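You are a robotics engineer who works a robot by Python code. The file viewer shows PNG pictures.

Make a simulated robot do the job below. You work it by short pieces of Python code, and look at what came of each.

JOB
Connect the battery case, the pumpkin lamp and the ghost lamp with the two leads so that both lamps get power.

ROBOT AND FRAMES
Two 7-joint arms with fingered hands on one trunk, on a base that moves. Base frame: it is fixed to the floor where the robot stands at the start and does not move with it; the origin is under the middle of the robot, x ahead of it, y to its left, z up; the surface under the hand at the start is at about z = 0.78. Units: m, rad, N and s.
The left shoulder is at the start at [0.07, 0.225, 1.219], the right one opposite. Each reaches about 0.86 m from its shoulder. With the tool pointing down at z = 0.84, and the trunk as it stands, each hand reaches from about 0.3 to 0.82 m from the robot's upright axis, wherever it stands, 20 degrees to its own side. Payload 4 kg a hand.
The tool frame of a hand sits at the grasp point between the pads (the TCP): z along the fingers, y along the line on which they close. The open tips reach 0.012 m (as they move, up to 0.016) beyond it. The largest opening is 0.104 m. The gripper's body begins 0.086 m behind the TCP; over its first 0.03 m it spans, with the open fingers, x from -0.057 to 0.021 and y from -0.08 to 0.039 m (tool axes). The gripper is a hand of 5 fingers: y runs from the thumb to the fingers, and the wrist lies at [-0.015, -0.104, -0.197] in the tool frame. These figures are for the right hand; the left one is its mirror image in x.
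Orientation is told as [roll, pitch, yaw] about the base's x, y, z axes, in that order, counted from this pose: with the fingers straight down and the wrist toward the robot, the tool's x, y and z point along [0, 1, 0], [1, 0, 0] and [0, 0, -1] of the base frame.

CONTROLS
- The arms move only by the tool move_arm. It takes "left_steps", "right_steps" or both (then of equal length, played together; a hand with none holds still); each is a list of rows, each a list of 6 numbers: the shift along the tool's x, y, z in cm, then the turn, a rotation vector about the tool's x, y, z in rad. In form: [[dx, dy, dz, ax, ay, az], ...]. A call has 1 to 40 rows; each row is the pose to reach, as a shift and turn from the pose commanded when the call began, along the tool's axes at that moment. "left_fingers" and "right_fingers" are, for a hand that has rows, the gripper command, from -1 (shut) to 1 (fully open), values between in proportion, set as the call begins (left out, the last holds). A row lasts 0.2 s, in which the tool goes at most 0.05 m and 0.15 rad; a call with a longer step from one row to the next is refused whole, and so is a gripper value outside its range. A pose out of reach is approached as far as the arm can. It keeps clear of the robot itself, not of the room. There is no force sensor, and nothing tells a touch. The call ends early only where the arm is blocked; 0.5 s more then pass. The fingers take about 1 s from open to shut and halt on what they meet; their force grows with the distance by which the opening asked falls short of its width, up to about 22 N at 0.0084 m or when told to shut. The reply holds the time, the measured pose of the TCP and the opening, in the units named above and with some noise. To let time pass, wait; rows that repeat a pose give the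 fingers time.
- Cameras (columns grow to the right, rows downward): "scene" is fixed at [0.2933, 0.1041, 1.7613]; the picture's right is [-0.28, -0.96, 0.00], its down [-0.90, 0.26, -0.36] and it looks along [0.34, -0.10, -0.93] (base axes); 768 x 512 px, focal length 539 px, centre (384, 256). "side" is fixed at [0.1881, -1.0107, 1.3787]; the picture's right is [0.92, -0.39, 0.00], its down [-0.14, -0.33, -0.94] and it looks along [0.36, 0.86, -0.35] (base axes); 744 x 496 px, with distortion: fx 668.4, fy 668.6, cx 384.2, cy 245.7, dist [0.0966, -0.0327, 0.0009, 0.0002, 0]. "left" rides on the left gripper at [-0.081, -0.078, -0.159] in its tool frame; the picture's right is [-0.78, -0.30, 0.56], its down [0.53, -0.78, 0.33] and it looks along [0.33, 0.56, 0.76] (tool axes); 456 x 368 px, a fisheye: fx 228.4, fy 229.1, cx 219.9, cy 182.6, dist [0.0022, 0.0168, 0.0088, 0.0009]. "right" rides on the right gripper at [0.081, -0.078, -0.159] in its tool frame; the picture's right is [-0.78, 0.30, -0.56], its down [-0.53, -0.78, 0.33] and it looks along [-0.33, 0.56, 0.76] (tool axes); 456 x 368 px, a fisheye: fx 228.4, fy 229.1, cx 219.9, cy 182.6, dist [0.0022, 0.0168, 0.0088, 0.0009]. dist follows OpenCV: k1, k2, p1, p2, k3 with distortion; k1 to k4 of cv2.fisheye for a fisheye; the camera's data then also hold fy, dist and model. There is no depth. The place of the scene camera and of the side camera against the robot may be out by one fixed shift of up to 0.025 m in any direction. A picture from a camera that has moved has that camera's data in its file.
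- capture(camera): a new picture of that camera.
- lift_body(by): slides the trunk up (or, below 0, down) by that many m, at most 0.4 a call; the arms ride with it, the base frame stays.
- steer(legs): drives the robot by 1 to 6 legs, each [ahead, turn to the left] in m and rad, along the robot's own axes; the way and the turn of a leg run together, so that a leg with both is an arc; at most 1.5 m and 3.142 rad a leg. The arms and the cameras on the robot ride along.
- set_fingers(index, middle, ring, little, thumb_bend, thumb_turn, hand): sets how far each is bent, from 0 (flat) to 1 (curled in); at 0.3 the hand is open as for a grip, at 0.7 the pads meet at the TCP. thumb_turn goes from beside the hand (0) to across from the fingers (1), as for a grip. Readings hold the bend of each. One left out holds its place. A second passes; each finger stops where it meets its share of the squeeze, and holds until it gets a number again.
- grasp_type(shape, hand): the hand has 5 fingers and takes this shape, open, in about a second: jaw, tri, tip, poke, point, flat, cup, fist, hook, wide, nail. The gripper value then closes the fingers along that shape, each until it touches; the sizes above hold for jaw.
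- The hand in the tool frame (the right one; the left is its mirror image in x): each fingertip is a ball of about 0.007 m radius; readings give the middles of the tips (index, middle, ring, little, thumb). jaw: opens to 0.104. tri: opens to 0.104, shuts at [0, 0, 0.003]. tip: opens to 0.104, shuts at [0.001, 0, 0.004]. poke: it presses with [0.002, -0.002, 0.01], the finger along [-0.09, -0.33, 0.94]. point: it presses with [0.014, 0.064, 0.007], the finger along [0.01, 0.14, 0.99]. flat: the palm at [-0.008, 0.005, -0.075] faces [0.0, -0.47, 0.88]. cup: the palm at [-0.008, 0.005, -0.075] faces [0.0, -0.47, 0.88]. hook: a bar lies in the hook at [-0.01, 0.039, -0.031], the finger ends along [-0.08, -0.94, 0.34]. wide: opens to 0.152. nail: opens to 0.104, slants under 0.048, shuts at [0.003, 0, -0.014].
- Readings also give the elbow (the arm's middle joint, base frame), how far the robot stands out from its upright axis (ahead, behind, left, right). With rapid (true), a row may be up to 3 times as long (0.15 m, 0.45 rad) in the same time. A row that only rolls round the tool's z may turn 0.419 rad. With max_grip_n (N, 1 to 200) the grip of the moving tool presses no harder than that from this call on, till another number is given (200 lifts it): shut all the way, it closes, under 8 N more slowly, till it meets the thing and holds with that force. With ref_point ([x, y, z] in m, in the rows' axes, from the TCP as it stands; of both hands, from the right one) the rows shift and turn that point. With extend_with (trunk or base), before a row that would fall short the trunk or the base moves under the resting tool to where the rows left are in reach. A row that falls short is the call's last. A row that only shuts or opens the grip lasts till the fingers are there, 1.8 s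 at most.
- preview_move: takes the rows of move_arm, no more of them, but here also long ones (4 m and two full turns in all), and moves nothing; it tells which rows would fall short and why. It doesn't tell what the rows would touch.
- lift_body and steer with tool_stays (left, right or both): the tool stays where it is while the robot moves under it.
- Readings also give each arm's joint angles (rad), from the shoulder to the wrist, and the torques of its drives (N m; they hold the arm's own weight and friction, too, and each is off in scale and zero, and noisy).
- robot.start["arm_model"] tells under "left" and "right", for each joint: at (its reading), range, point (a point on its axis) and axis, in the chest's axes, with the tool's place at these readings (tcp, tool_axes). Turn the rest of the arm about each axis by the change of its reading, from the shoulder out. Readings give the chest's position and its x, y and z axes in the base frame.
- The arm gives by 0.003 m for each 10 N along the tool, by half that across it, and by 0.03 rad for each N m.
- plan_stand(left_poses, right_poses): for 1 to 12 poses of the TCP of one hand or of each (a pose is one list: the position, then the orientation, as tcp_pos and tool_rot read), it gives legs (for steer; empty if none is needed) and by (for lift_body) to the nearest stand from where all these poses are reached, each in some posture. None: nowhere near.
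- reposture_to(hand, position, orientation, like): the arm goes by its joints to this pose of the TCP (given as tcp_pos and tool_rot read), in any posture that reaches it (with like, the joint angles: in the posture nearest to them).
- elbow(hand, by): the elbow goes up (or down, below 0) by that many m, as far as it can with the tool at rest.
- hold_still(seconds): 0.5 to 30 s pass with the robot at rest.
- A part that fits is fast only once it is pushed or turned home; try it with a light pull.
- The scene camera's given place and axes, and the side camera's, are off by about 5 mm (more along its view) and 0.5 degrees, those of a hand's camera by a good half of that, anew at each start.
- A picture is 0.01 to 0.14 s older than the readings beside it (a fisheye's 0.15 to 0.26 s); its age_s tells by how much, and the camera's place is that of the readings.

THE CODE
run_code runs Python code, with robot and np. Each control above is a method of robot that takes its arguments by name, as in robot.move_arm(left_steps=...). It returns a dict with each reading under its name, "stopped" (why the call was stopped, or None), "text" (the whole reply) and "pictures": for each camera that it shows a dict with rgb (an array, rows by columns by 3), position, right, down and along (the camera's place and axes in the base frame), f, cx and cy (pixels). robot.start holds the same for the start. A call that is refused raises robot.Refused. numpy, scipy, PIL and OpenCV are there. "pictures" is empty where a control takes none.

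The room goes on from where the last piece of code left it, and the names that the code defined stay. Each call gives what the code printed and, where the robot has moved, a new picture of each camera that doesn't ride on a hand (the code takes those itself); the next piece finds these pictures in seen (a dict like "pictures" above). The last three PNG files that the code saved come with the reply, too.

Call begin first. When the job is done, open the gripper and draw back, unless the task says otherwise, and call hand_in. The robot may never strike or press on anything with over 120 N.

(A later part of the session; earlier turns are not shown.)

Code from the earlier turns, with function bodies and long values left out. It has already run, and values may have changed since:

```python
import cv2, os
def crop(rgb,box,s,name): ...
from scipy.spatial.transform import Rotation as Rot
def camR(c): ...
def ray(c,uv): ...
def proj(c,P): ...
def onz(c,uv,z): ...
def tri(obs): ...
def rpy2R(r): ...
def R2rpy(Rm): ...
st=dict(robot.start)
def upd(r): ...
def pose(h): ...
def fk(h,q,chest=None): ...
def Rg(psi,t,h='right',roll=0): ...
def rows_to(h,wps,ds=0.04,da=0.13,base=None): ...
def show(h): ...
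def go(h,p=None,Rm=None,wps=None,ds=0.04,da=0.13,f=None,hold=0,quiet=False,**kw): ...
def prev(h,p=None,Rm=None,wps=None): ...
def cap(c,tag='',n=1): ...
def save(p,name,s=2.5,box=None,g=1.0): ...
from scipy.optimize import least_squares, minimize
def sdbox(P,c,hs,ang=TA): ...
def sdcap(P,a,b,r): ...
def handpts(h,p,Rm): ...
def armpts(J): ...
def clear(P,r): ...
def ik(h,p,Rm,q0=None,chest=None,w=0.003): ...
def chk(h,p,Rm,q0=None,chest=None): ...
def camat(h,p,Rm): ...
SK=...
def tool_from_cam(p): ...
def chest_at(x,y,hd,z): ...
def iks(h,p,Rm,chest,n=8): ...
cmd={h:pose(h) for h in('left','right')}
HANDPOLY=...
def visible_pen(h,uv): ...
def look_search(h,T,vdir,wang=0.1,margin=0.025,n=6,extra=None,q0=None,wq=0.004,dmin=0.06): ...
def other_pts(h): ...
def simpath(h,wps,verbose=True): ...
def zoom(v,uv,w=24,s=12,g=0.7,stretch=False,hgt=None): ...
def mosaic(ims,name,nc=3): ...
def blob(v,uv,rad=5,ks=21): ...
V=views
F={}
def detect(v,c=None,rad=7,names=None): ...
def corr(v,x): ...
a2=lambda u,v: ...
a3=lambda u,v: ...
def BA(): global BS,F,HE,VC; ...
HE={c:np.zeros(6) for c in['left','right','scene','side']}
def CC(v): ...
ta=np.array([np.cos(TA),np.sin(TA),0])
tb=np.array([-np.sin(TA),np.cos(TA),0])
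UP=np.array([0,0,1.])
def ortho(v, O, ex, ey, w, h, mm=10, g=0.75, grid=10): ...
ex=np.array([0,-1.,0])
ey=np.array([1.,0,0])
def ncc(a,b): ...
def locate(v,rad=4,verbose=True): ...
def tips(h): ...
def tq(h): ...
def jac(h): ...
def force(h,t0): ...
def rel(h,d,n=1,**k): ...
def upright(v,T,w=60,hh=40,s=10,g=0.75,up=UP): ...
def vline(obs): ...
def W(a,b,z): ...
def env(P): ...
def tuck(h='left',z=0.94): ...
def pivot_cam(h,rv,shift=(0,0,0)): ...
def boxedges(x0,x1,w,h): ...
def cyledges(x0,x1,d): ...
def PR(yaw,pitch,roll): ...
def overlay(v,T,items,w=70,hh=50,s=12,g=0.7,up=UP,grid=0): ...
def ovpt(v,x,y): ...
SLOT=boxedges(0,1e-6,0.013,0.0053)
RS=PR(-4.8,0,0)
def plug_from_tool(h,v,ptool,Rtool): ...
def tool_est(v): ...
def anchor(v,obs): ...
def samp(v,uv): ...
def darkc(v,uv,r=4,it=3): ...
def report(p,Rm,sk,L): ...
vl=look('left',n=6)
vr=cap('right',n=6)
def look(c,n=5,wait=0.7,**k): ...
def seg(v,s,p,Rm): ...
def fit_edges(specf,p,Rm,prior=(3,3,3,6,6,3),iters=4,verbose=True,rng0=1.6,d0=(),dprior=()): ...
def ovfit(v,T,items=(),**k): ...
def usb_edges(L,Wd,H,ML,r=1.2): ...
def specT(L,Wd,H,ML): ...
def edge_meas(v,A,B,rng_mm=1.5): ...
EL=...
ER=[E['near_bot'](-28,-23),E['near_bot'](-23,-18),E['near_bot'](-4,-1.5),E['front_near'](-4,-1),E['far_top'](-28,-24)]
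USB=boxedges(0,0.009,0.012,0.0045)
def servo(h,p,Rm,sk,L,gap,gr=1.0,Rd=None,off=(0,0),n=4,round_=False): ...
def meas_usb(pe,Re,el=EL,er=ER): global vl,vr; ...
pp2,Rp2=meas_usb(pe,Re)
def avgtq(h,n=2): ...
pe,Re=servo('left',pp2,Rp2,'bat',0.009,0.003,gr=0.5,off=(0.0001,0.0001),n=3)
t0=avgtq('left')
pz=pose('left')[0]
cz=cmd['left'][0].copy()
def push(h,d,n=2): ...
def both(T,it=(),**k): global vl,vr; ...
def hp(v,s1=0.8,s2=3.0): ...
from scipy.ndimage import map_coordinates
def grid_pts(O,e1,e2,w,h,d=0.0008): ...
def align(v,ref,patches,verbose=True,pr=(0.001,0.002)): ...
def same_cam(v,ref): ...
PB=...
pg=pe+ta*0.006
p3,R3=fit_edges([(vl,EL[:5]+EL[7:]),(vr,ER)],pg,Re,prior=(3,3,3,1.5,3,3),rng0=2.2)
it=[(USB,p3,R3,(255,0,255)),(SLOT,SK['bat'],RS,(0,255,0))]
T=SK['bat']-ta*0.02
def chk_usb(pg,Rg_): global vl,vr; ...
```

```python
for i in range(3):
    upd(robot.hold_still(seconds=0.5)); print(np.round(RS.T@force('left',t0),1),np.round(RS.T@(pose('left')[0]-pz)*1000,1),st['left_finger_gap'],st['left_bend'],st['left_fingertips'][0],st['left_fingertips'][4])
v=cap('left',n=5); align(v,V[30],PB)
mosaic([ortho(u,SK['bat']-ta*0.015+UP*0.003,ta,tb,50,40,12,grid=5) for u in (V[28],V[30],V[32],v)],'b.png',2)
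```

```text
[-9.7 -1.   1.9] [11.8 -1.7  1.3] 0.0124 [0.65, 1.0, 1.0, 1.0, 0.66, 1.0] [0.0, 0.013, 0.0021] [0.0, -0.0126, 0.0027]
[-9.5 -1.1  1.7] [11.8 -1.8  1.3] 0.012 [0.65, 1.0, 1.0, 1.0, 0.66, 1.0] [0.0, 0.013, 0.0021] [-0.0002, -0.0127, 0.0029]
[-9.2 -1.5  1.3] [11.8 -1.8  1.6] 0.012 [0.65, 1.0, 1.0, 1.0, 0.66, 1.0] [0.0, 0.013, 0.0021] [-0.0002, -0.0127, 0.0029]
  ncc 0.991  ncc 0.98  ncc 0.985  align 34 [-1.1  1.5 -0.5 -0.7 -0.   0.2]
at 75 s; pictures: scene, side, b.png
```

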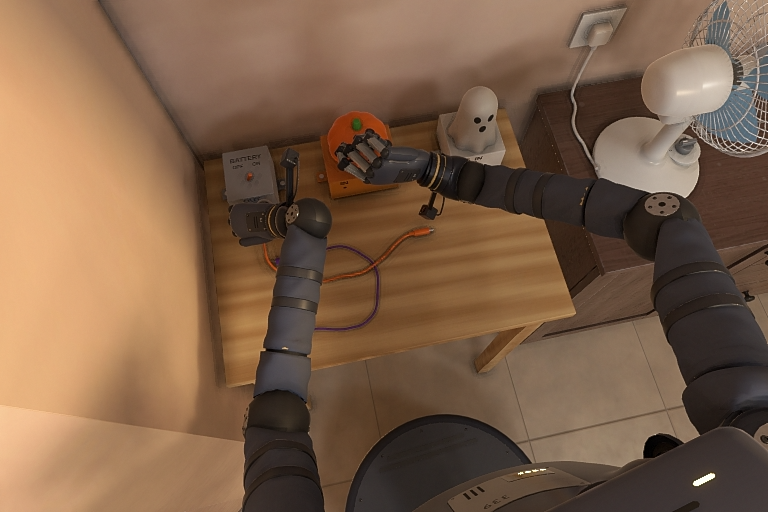

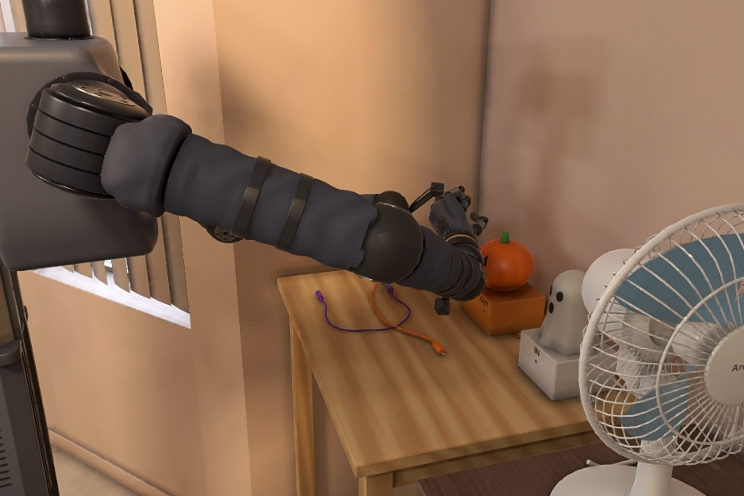

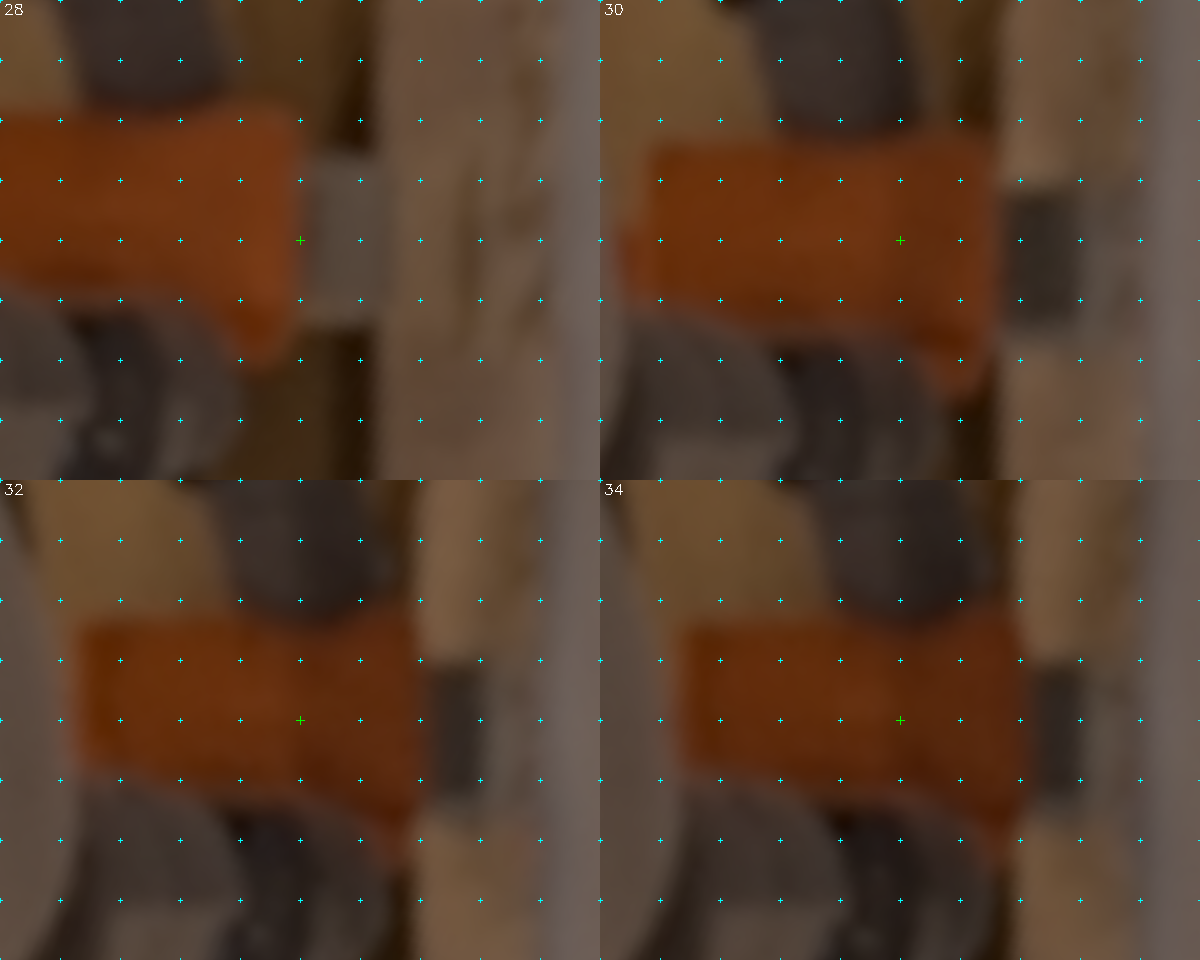

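```python
vs=[]
for i in range(3):
    push('left',0.0015)
    upd(robot.hold_still(seconds=0.5)); v=cap('left',n=4); align(v,V[30],PB,verbose=False); vs.append(v)
    f_=RS.T@force('left',t0); print(f_)
    if f_[0]<-19: break
mosaic([ortho(u,SK['bat']-ta*0.015+UP*0.003,ta,tb,50,40,12,grid=5) for u in [V[34]]+vs],'b.png',2)
```

```text
cmd [15.5  0.   0. ] meas [12.3 -1.8  1.5] F [-9.5 -1.1  0.8] tips [0.0, 0.013, 0.0021] [-0.0002, -0.0127, 0.0029]
[-10.0868  -1.1442   1.1941]
cmd [17.  0.  0.] meas [13.  -1.4  1.3] F [-11.9  -1.8   1.1] tips [0.0, 0.013, 0.0021] [0.0, -0.0136, 0.0034]
[-11.9507  -1.6789   1.0784]
cmd [18.5  0.   0. ] meas [15.7 -2.1  0.1] F [-9.9 -2.   2. ] tips [-0.0005, 0.0134, 0.003] [-0.0019, -0.0126, 0.0033]
[-9.6088 -1.9368  1.9798]
at 79 s; pictures: scene, side, b.png
```

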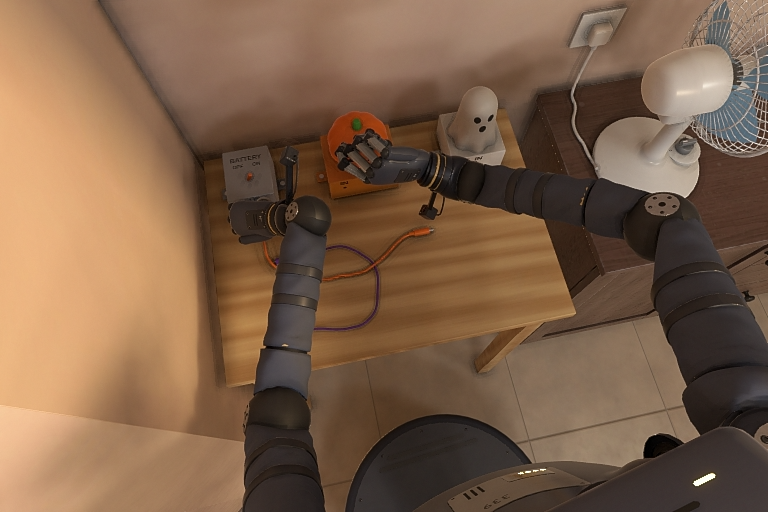

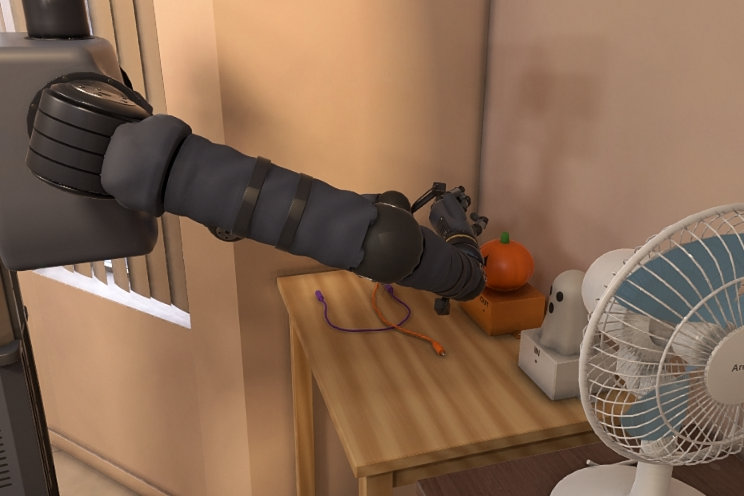

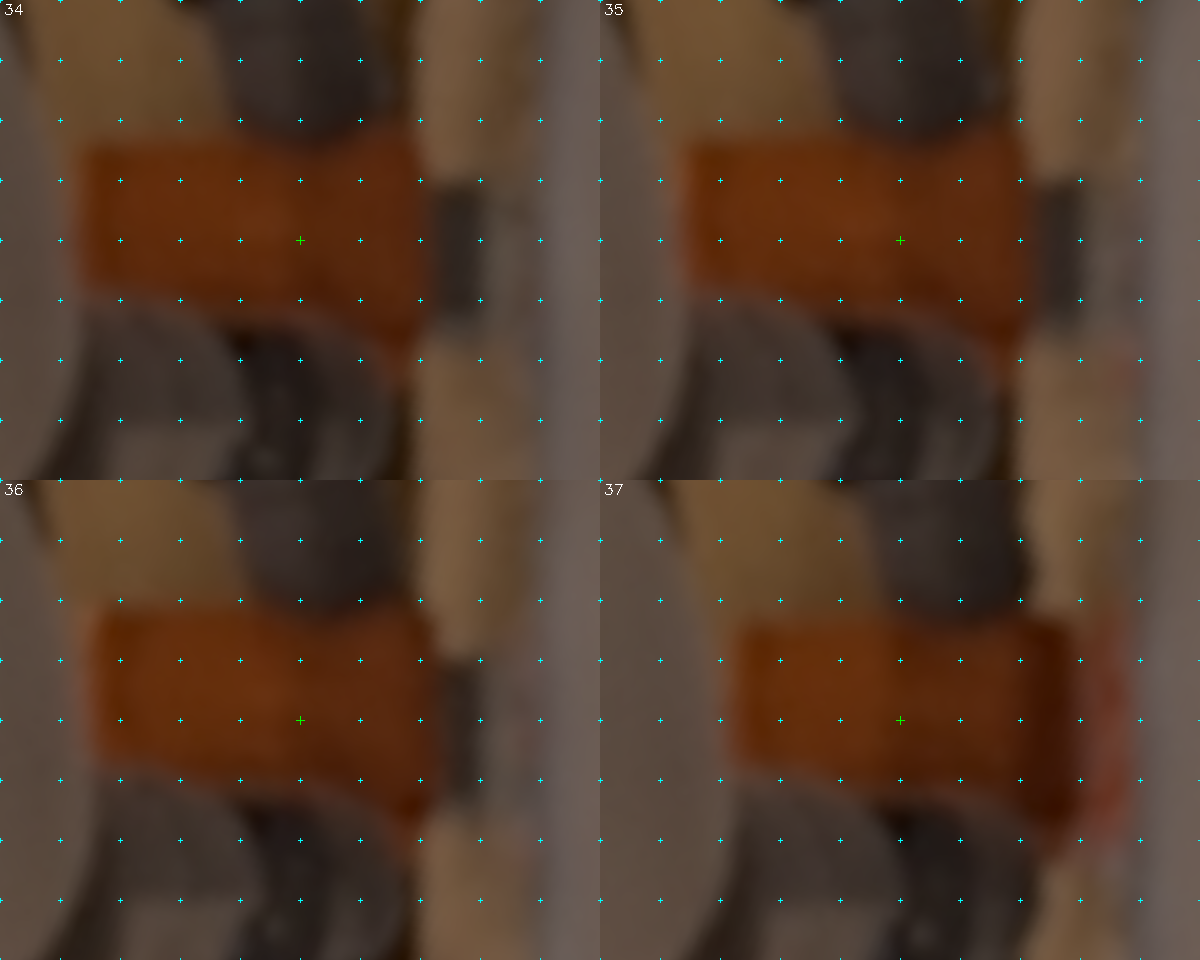

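```python
def snap(h='left',ref=None,P=None):
    upd(robot.hold_still(seconds=0.5)); v=cap(h,n=4); align(v,ref or V[30],P or PB,verbose=False); print('   F',np.round(RS.T@force(h,t0),1)); return v
vs=[]
push('left',0.002); vs.append(snap())
push('left',-0.004); push('left',-0.002); vs.append(snap())
for i in range(3):
    if (RS.T@force('left',t0))[0]>2.5: break
    push('left',-0.001)
vs.append(snap())
mosaic([ortho(u,SK['bat']-ta*0.015+UP*0.003,ta,tb,50,40,12,grid=5) for u in [V[37]]+vs],'b.png',2)
```

```text
cmd [20.5  0.   0. ] meas [17.  -1.1  0.2] F [-11.6  -0.3   1.9] tips [-0.0004, 0.0137, 0.0035] [-0.0011, -0.0137, 0.0024]
   F [-12.3  -0.8   3.2]
cmd [16.5  0.   0. ] meas [15.9 -1.9  0.9] F [-4.1  0.2  0.4] tips [-0.0004, 0.0137, 0.0035] [-0.002, -0.0126, 0.0024]
cmd [14.5  0.   0. ] meas [15.  -1.4  1.5] F [ 1.   0.  -0.7] tips [-0.0007, 0.0137, 0.0032] [-0.002, -0.0126, 0.0024]
   F [ 0.8 -0.5 -0.4]
cmd [13.5  0.   0. ] meas [15.4 -1.9  0.7] F [ 1.9 -1.1  0.1] tips [-0.0004, 0.0142, 0.0044] [-0.0018, -0.0127, 0.0038]
cmd [12.5  0.   0. ] meas [14.5 -2.2  0.6] F [ 4.1 -1.   1.4] tips [-0.0008, 0.0132, 0.0038] [-0.0028, -0.0135, 0.0035]
   F [ 4.6 -0.6  0.8]
at 85 s; pictures: scene, side, b.png
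```

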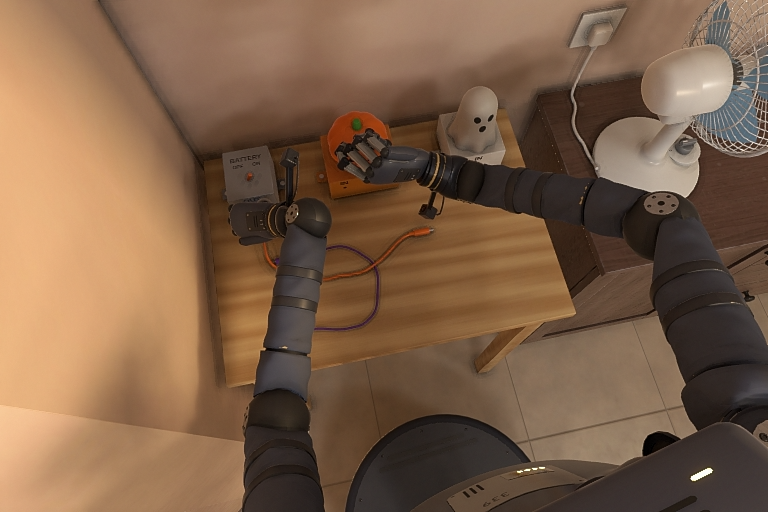

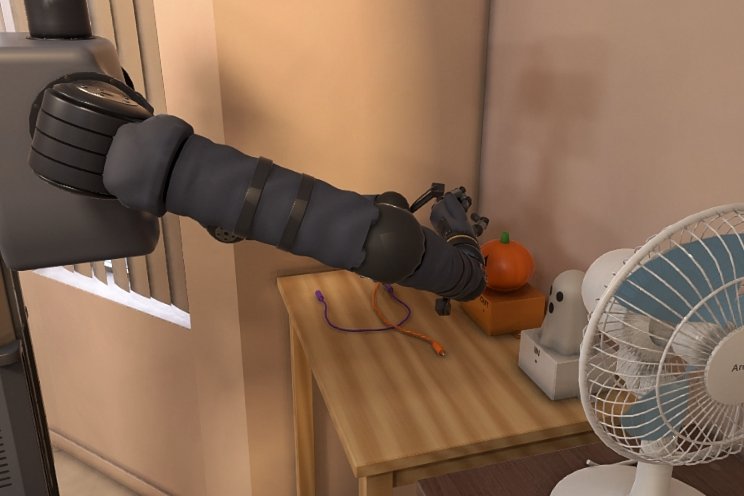

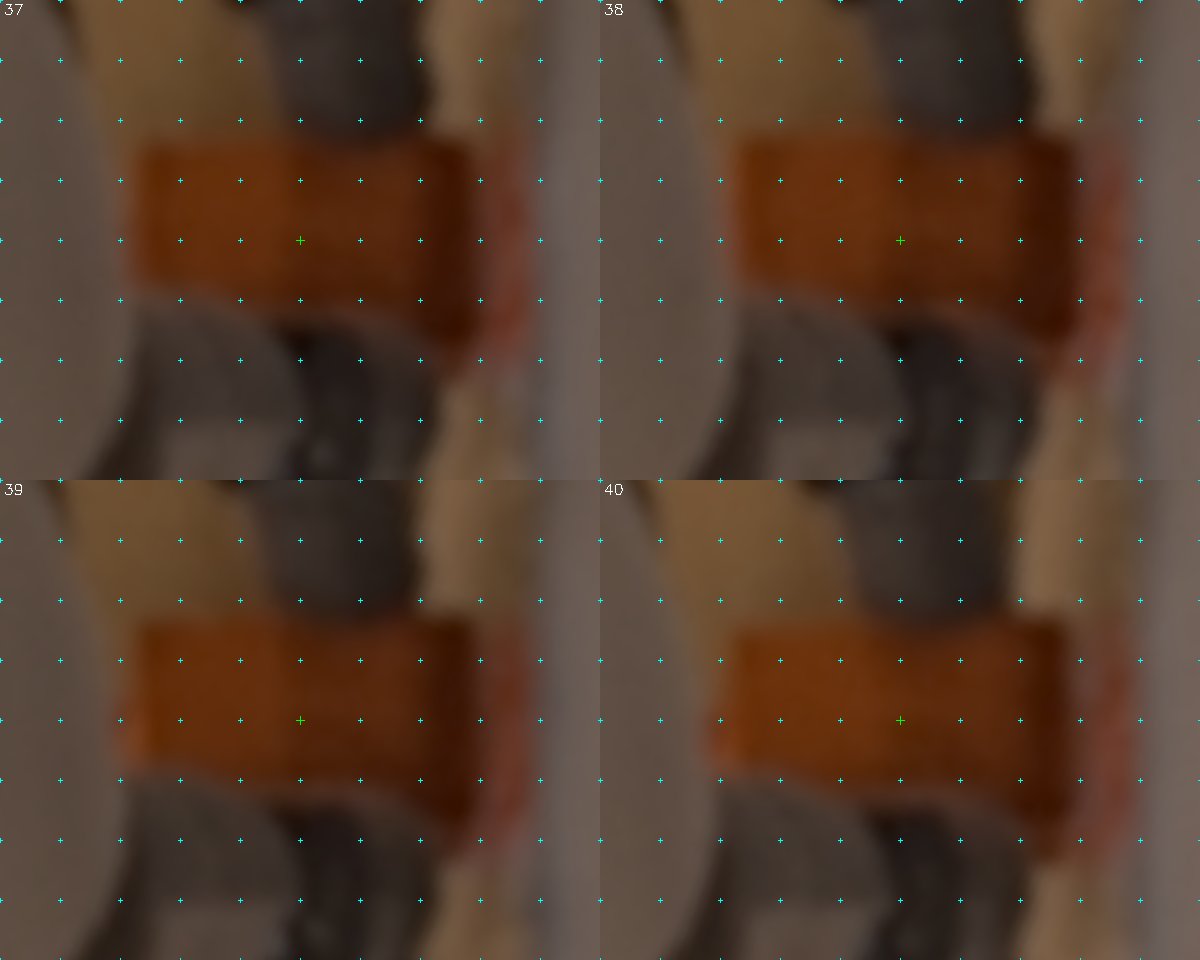

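```python
push('left',0.003); push('left',0.003); vs=[snap()]
push('left',-0.003)
go('left',cmd['left'][0],f=-0.35,hold=3); print(st['left_fingertips'])
rel('left',-ta*0.01+UP*0.035,n=4,hold=1); tuck(z=0.94)
vs.append(snap())
mosaic([ortho(u,SK['bat']-ta*0.015+UP*0.003,ta,tb,50,40,12,grid=5) for u in vs]+[overlay(look('right'),SK['bat']-ta*0.015,[(SLOT,SK['bat'],RS,(0,255,0))],50,40)],'b.png',3)
```

```text
cmd [15.5  0.   0. ] meas [15.8 -1.4  0.1] F [-2.5 -1.1  1.8] tips [-0.0003, 0.0142, 0.0044] [-0.0005, -0.0127, 0.0022]
cmd [18.5  0.   0. ] meas [16.1 -1.8 -0.1] F [-5.4 -1.   1. ] tips [-0.0003, 0.0142, 0.0044] [-0.0005, -0.0127, 0.0022]
   F [-5.3 -0.5  1. ]
cmd [15.5  0.   0. ] meas [15.8 -1.7  0.1] F [-2.2 -1.5  0.8] tips [-0.0003, 0.0142, 0.0044] [-0.0005, -0.0127, 0.0022]
left pos [0.8117 0.2251 0.8249] err mm [ 1.2 -0.   0.4] rot err [-0.006 -0.    -0.001] gap 0.0326 elbow [0.3974, 0.2452, 0.9633] q [0.635, 0.093, -0.501, 1.15, -0.463, -1.436, 2.021]
[[0.0005, 0.0236, 0.0039], [0.0096, -0.0041, -0.0474], [0.0254, -0.0075, -0.055], [0.0354, -0.0085, -0.0626], [-0.0003, -0.0244, 0.0029]]
left pos [0.8023 0.2267 0.8601] err mm [1.8 0.8 0.6] rot err [-0.004  0.    -0.001] gap 0.0326 elbow [0.3953, 0.2496, 0.9617] q [0.625, 0.11, -0.48, 1.29, -0.452, -1.538, 1.946]
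elbow [0.3913, 0.233, 0.956] (0.0707, 'left', 4)
   F [-0.6  0.3  0.3]
view 43 right corr [-0.2  0.2 -0.4 -0.1  0.4  1.1] {'bat': 2.05, 'pn': 0.03}
at 93 s; pictures: scene, side, b.png
```

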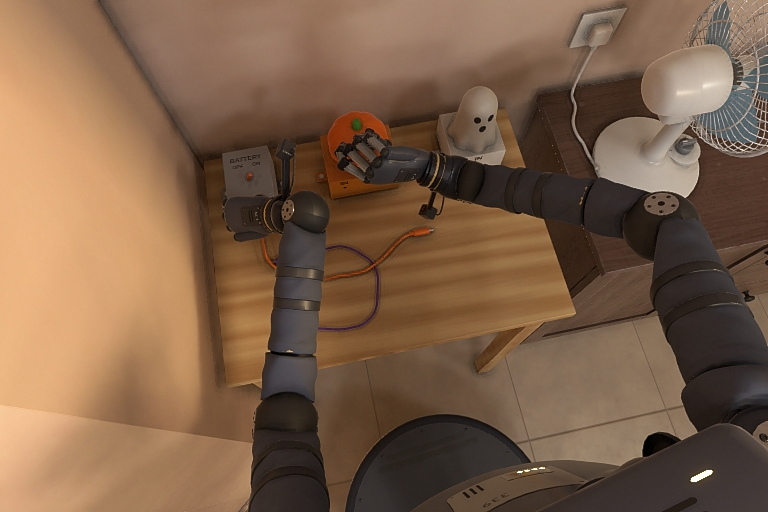

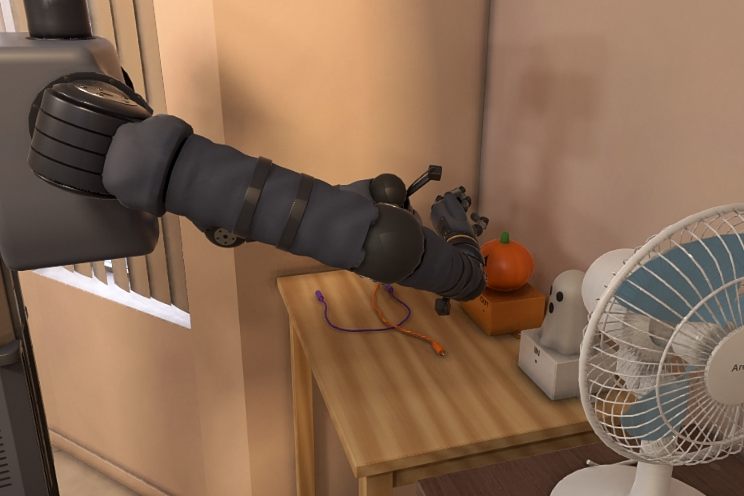

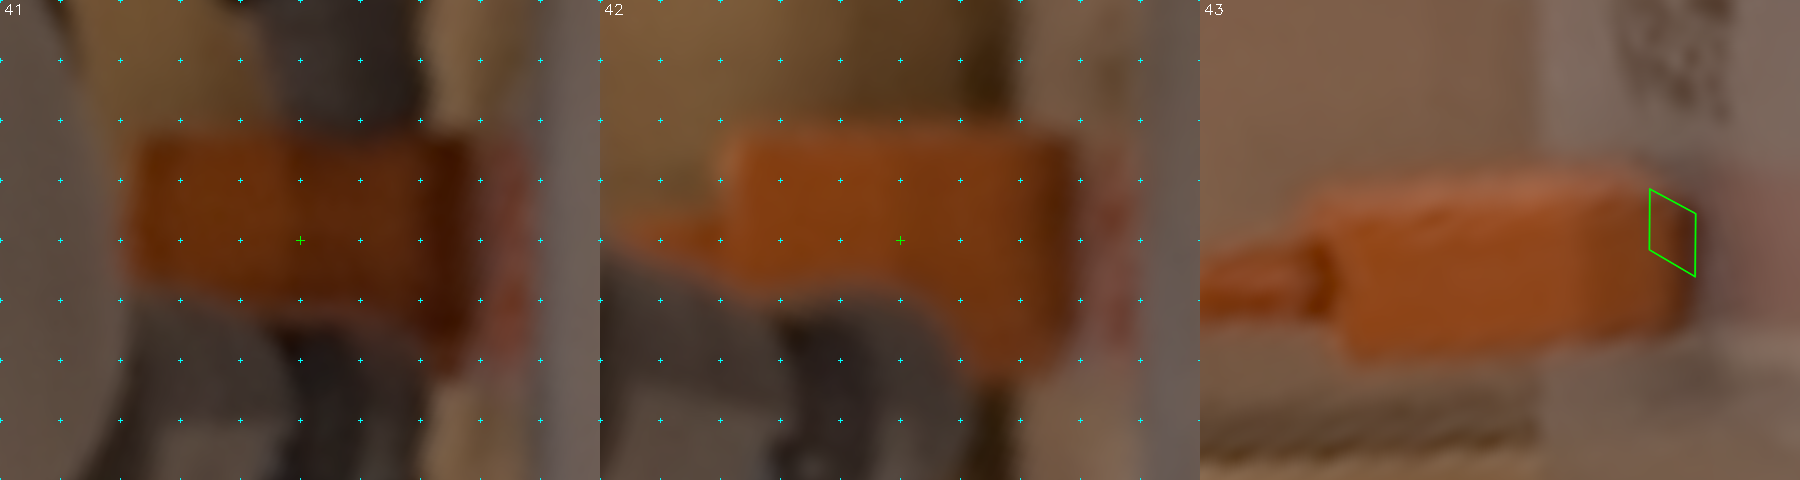

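```python
vsc=cap('scene',n=4); vsd=cap('side',n=4)
for v in (vsc,vsd): VC[v['id']]=np.zeros(6)
pb_=onz(CC(vsc),(422,232),0.788); print(pb_)
mosaic([ortho(v,pb_,ex,ey,80,60,7) for v in (vsc,vsd)]+[ortho(vsc,(0.68,0.06,0.785),ex,ey,460,320,2,grid=50)],'a.png',2)
PI=SK['pin']-ta*0.027+UP*0.005
qL=chk('left',PI,Rg(-4.8,33,'left'))
P1,r1=handpts('left',PI,Rg(-4.8,33,'left'));P2,r2=armpts(fk('left',qL)[2])
def visible_pen(h,uv,m=45):
    pen=max(0,m-uv[0])+max(0,uv[0]-456+m)+max(0,m+15-uv[1])+max(0,uv[1]-368+m)+max(0,np.hypot(uv[0]-220,uv[1]-183)-225)
    d=cv2.pointPolygonTest(HANDPOLY[h].astype(np.float32),(float(uv[0]),float(uv[1])),True)
    return pen+max(0,d+25)
res=look_search('right',SK['pin']-ta*0.005,-tb-ta*0.35+UP*0.15,wang=0.2,n=8,extra=(np.r_[P1,P2],np.r_[r1,r2]),margin=0.035,wq=0.006,q0=[0.9,0.8,-1.5,1.5,-1.8,-0.6,2.0])
```

```text
[ 0.6877 -0.0785  0.788 ]
left ik err 0.0001 q [ 0.66 -0.27 -0.54  0.95 -0.69 -1.54  2.27] elb [0.3958 0.1253 0.9811] hand (0.0162, 'pbox', 11) arm (0.1193, 'pump', 10)
0.0148 q [ 0.88  0.57 -1.39  1.28 -1.62 -0.66  1.89] p [ 0.84  -0.118  0.94 ] [-74. -43.  79.] cam [ 0.661 -0.119  0.863] d 0.221 ang 17 cl 0.034 [45. 60.] elb [ 0.41 -0.39  1.04]
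0.0252 q [ 0.74  0.6  -1.22  1.35 -1.11 -0.29  1.96] p [ 0.799 -0.113  0.839] [-12. -43.  36.] cam [ 0.61  -0.113  0.887] d 0.258 ang 27 cl 0.031 [107. 119.] elb [ 0.38 -0.4   1.01]
0.1212 q [ 0.16  0.54 -1.31  1.66 -1.62  0.03  2.77] p [0.373 0.081 0.703] [ 46. -15.  33.] cam [ 0.305 -0.032  0.846] d 0.505 ang 57 cl 0.027 [411.  60.] elb [ 0.24 -0.38  0.93]
0.0098 q [ 1.02  0.45 -1.61  1.03 -1.74 -0.78  2.19] p [ 0.868 -0.092  0.936] [-77. -44.  87.] cam [ 0.693 -0.11   0.852] d 0.192 ang 12 cl 0.033 [44. 60.] elb [ 0.45 -0.35  1.06]
0.0375 q [ 0.43  0.72 -1.1   1.76 -1.2  -0.95  1.44] p [ 0.72  -0.191  0.903] [-50. -51.  41.] cam [ 0.546 -0.112  0.867] d 0.306 ang 34 cl 0.044 [44. 60.] elb [ 0.31 -0.43  0.99]
0.0124 q [ 0.78  0.49 -1.21  1.21 -1.77 -0.58  1.93] p [ 0.85  -0.11   0.932] [-72. -44.  77.] cam [ 0.67  -0.106  0.858] d 0.205 ang 18 cl 0.034 [45. 60.] elb [ 0.4  -0.37  1.01]
0.0436 q [ 1.03  0.61 -1.7   0.96 -2.34 -1.35  2.28] p [ 0.779 -0.144  0.994] [-113.  -23.  126.] cam [ 0.697 -0.226  0.837] d 0.291 ang 6 cl 0.016 [36. 60.] elb [ 0.43 -0.4   1.07]
0.0125 q [ 0.93  0.47 -1.25  1.14 -1.79 -0.29  2.05] p [ 0.883 -0.091  0.939] [-62. -36.  77.] cam [ 0.694 -0.113  0.896] d 0.206 ang 17 cl 0.033 [44. 60.] elb [ 0.43 -0.36  1.04]
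at 93 s; pictures: a.png
```

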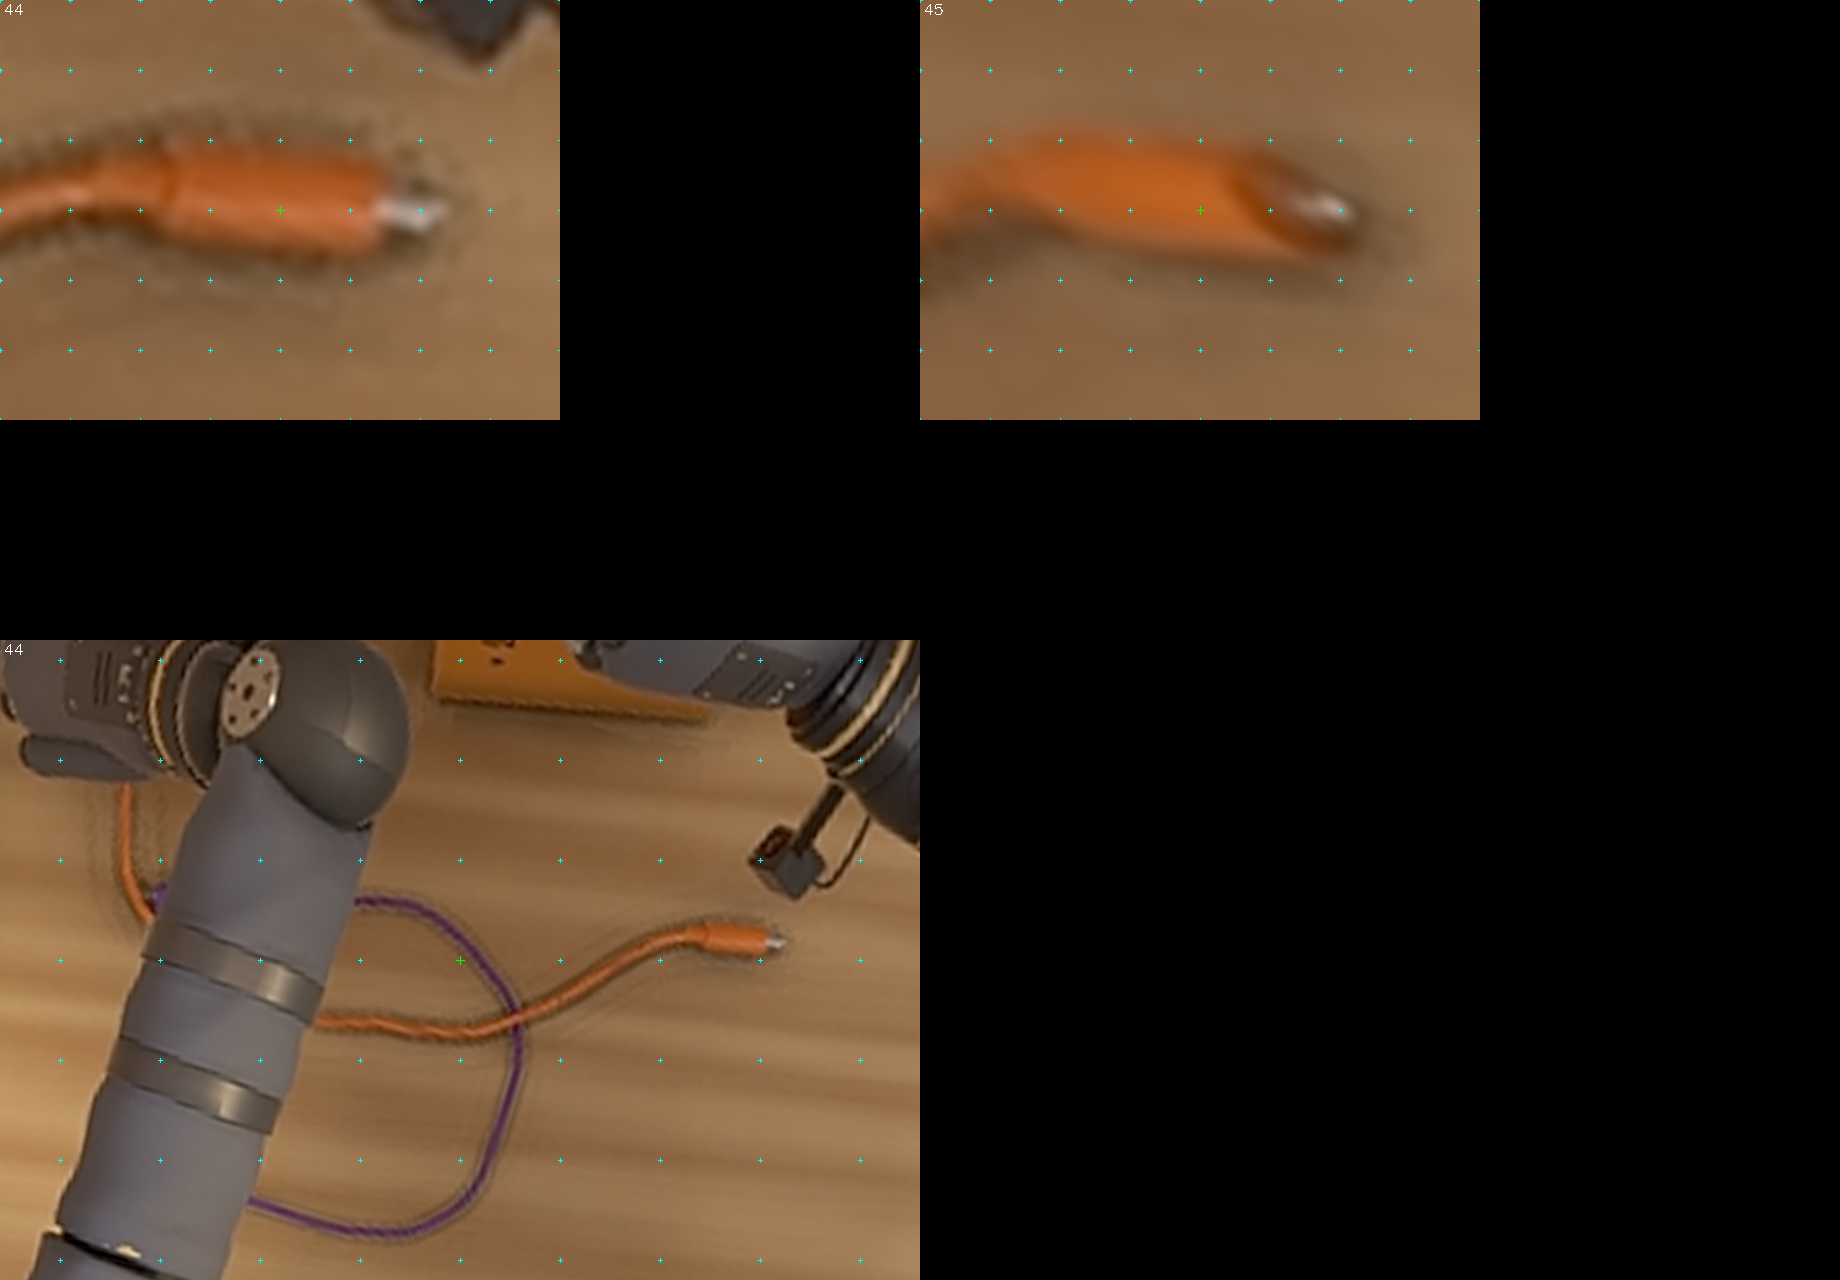

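```python
w=[((0.72,-0.10,1.0),rpy2R(np.radians([-85,-25,100]))),((0.69,-0.22,0.93),rpy2R(np.radians([-62,-25,78])))]
m,e=simpath('right',w); c=camat('right',np.array(w[-1][0]),w[-1][1]); print(c['position'],proj(c,pb_))
if m>0.025: go('right',wps=w); chk('right',*pose('right'))
PBr=np.array([0.6887,-0.0775,0.788]); RB=Rg(-97,35,'left')
wl=[((0.76,0.17,0.90),Rg(-20,35,'left')),((0.71,0.02,0.89),Rg(-60,35,'left')),(PBr+[0,0,0.04],RB)]
simpath('left',wl); prev('left',wps=wl+[(PBr,RB)])
```

```text
right 11 rows ik 0.0 hand (0.0523, 'pump', 14, 'row', 0) arm (0.0607, 'fan', 4, 'row', 3) other (0.051, 'row', 0) q [ 0.96  1.16 -1.62  1.92 -1.35 -0.48  1.6 ] elb [ 0.31 -0.52  1.13]
[ 0.5005 -0.2533  0.8999] [ 80.4151 100.4164]
right pos [ 0.6903 -0.2207  0.9299] err mm [ 0.3 -0.7 -0.1] rot err [-0.001 -0.004  0.002] gap 0.0216 elbow [0.3108, -0.5192, 1.1288] q [0.909, 1.157, -1.562, 1.909, -1.367, -0.466, 1.595]
right ik err 0.0 q [ 0.91  1.16 -1.56  1.91 -1.37 -0.47  1.6 ] elb [ 0.3072 -0.5199  1.1267] hand (0.086, 'table', 15) arm (0.089, 'fan', 7)
left 15 rows ik 0.0 hand (0.0295, 'bat', 11, 'row', 0) arm (0.0358, 'left', 4, 'row', 13) other (0.122, 'row', 14) q [ 0.56  0.18 -0.82  1.46  0.51 -0.87  0.87] elb [0.37 0.27 0.95]
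every row is in reach
left fingertips at the last pose, as now bent (base frame): [[0.713, -0.083, 0.785], [0.69, -0.043, 0.822], [0.689, -0.025, 0.819], [0.69, -0.012, 0.817], [0.665, -0.076, 0.786]]
at 95 s; pictures: scene, side
```

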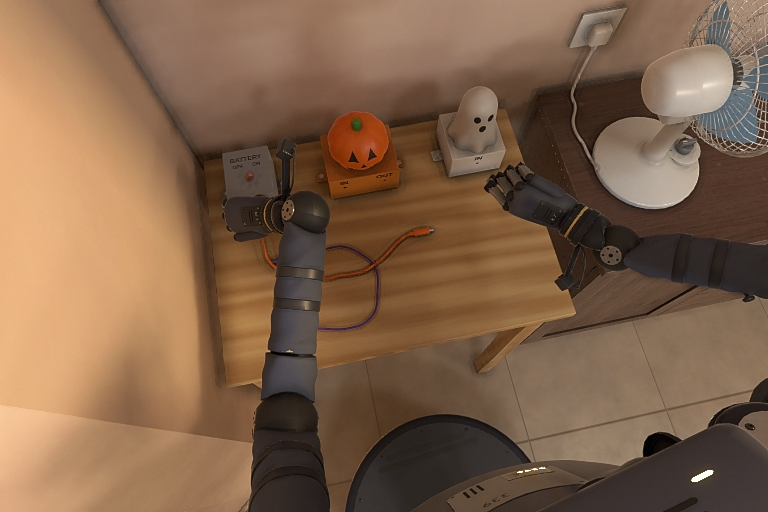

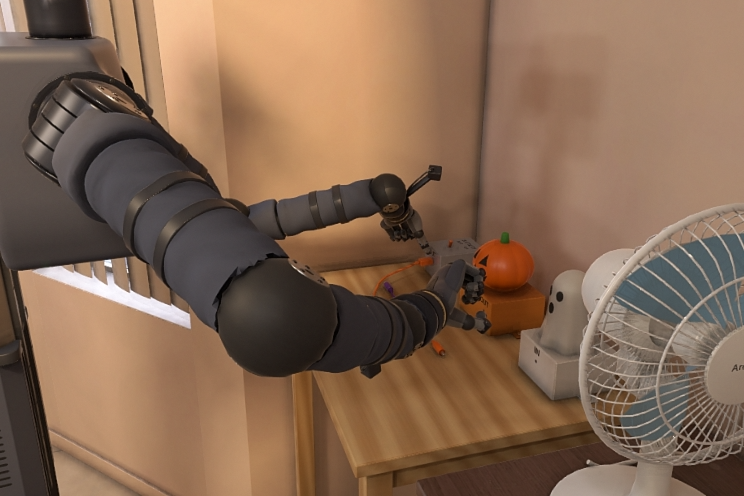

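```python
go('left',*wl[0],ds=0.025); tuck(z=0.94)
go('left',*wl[1],ds=0.03); tuck(z=0.94)
go('left',*wl[2],ds=0.03,f=-0.45,hold=1); tuck(z=0.95)
F_bat=F.pop('bat')
vl=look('left'); vr=look('right',wait=0); save(vl,'a.png')
def cyl_specs(v,D,L=30,segs=((-28,-20),(-19,-11),(-10,-2)),ends=(1,)):
    s=[('cyl',a,b,D/2,sd_) for a,b in segs for sd_ in(1,-1)]
    if 1 in ends: s.append(('end',0,D/2,1))
    return s
aB=PR(-97,0,0)[:,0]
pB,RBp=fit_edges(lambda D:[(v,cyl_specs(v,D)) for v in (vl,vr,vsc)],PBr+aB*0.015,PR(-97,0,0),prior=(3,3,1,0.01,3,5),d0=(13,),dprior=(2,),rng0=2.2)
print(pB,Rot.from_matrix(RBp).as_euler('ZYX',degrees=True))
mosaic([ovfit(v,PBr,w=60,hh=44,s=10) for v in (vl,vr,vsc)],'b.png',3)
```

```text
left pos [0.7616 0.1713 0.9008] err mm [1.6 1.3 0.8] rot err [-0.002 -0.004  0.002] gap 0.0326 elbow [0.3672, 0.2802, 0.9471] q [0.529, 0.201, -0.572, 1.651, -0.314, -1.585, 1.895]
elbow [0.3672, 0.2802, 0.9471] (0.0289, 'left', 4)
left pos [0.7087 0.0193 0.8908] err mm [-1.3 -0.7  0.8] rot err [ 0.002  0.    -0.005] gap 0.0326 elbow [0.3552, 0.2886, 0.9415] q [0.501, 0.241, -0.754, 1.78, -0.005, -1.293, 1.553]
elbow [0.3552, 0.2886, 0.9415] (0.0266, 'left', 4)
left pos [ 0.6884 -0.0765  0.8287] err mm [-0.3  1.   0.7] rot err [-0.003  0.003 -0.004] gap 0.0301 elbow [0.3934, 0.2923, 0.9663] q [0.648, 0.25, -0.963, 1.459, 0.559, -0.813, 0.997]
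elbow [0.3778, 0.2782, 0.9528] (0.0303, 'left', 4)
view 46 left corr [-1.1 -0.6 -0.9 -1.1 -1.6  1.9] {'gin': 0.26, 'pn': 0.16, 'geL': 0.12, 'gm': 0.07, 'geR': 0.13}
view 47 right corr [-0.4  0.1  0.1 -1.1  0.3  1.1] {'pout': 0.15, 'gin': 0.09, 'pn': 0.04}
res px [ 0.03 -0.31  0.15 -0.93  0.05 -0.49  0.12 -0.36  0.32 -0.42  0.12 -0.55  0.39 -0.43  0.77 -0.12  0.76  0.03  1.01 -0.04 -0.06] 
sd [0.3  0.42 0.63 0.01 2.03 1.38 0.28] dims [11.65]
[ 0.6889 -0.0915  0.7879] [-95.367   -0.0605  -0.0009]
at 101 s; pictures: scene, side, a.png, b.png
```

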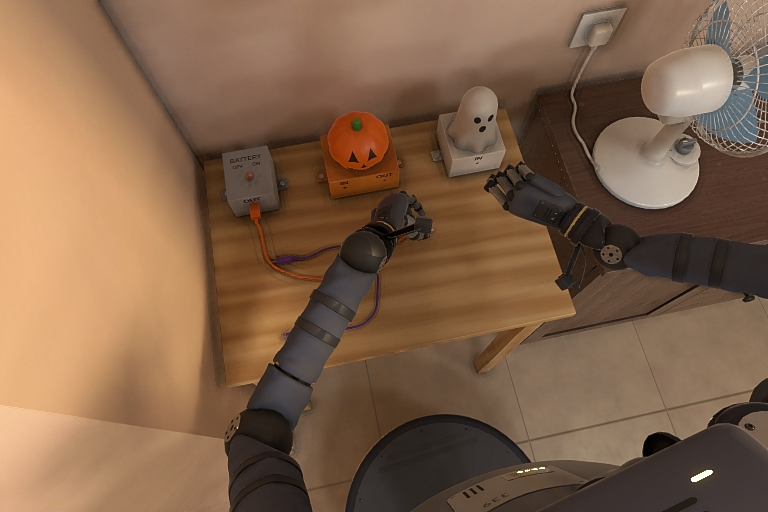

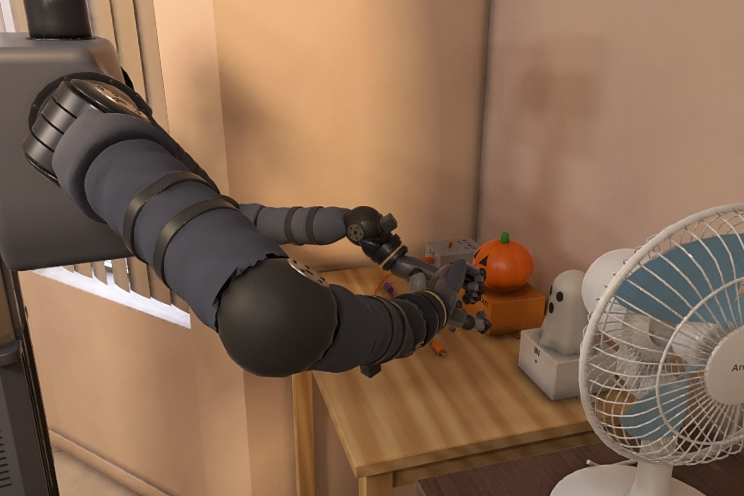

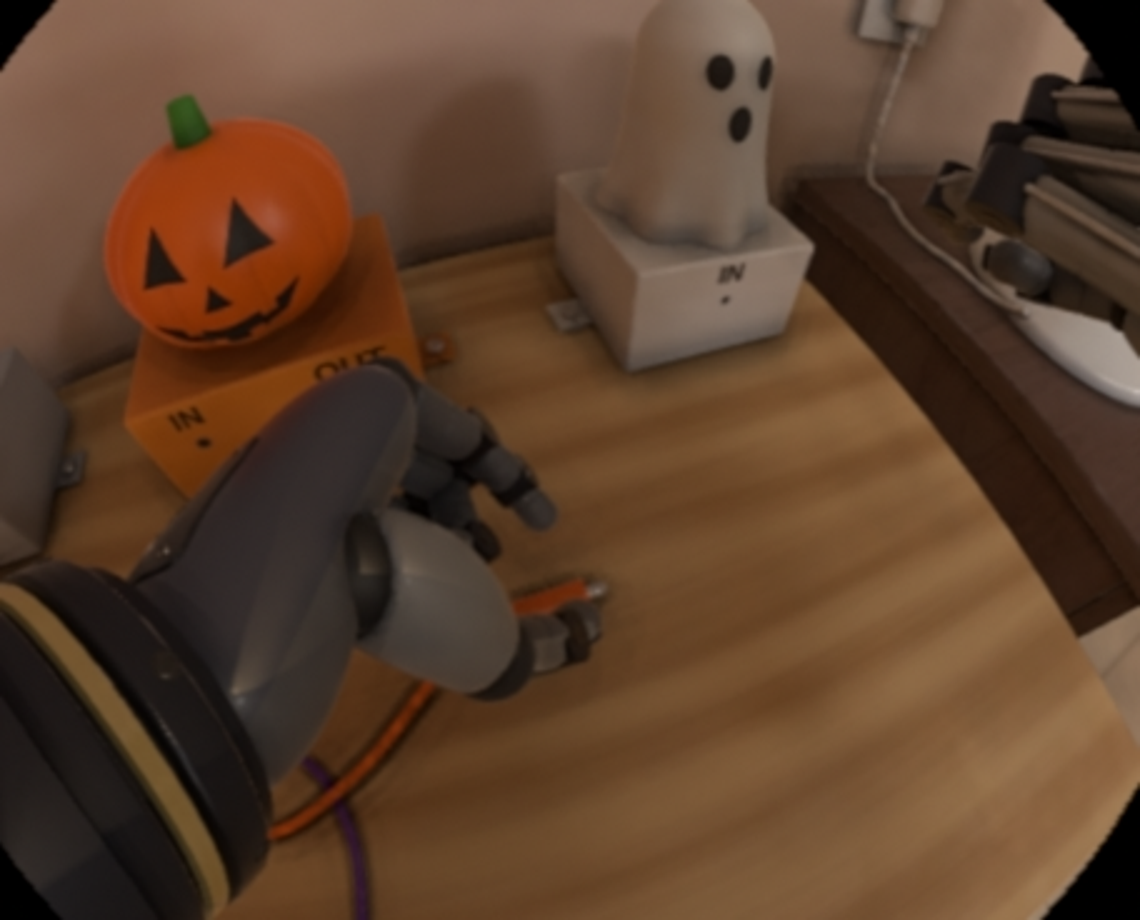

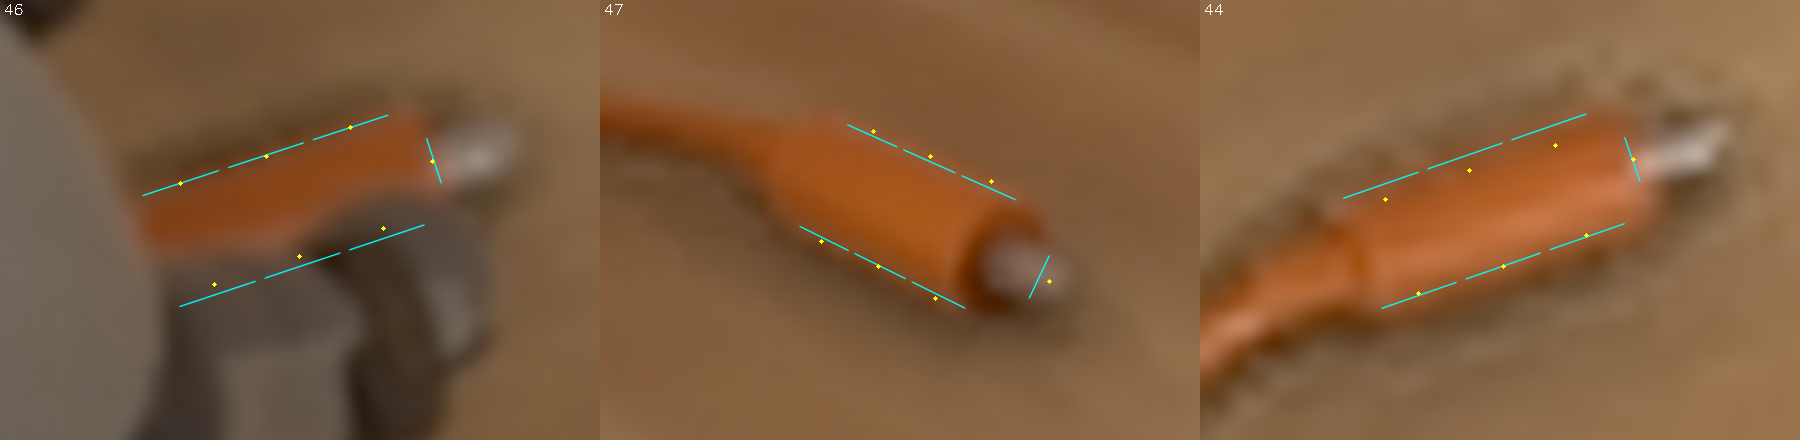

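```python
def pick(h,front,psi,t=35,back=0.0165,z=0.7915,lift=0.04):
    global t0
    a=PR(psi,0,0)[:,0]; Rm=Rg(psi,t,h); p=front-a*(back+0.002); p[2]=z
    go(h,p+[0,0,0.012],Rm,ds=0.012,da=0.05,quiet=True); go(h,p+[0,0,0.005],Rm,ds=0.004,quiet=True,hold=1); t0=avgtq(h,1)
    go(h,p,Rm,ds=0.0026,hold=1); print(tips(h)[[0,4]],force(h,t0))
pick('left',pB,-95.5)
vl=look('left'); vr=look('right',wait=0); ims=[upright(v,pB-aB*0.015,60,50,9) for v in (vl,vr)]
mosaic(ims,'a.png',2)
```

```text
left pos [ 0.6921 -0.0733  0.7928] err mm [ 1.4 -0.3  1.3] rot err [-0.004  0.002 -0.002] gap 0.0301 elbow [0.3705, 0.2678, 0.9466] q [0.553, 0.19, -0.869, 1.374, 0.506, -0.763, 0.899]
[[ 0.7124 -0.0783  0.7891]
 [ 0.6701 -0.0728  0.7908]] [ 0.2553 -0.2013 -0.0946]
view 48 left corr [ 0.  -0.5 -1.4 -1.2 -2.2  3.6] {'pin': 0.07, 'gin': 0.11, 'pn': 0.17, 'gm': 0.11}
view 49 right corr [-0.3  0.1  0.1 -1.1  0.4  1.3] {'pout': 0.12, 'gin': 0.09, 'pn': 0.04}
at 104 s; pictures: scene, side, a.png
```

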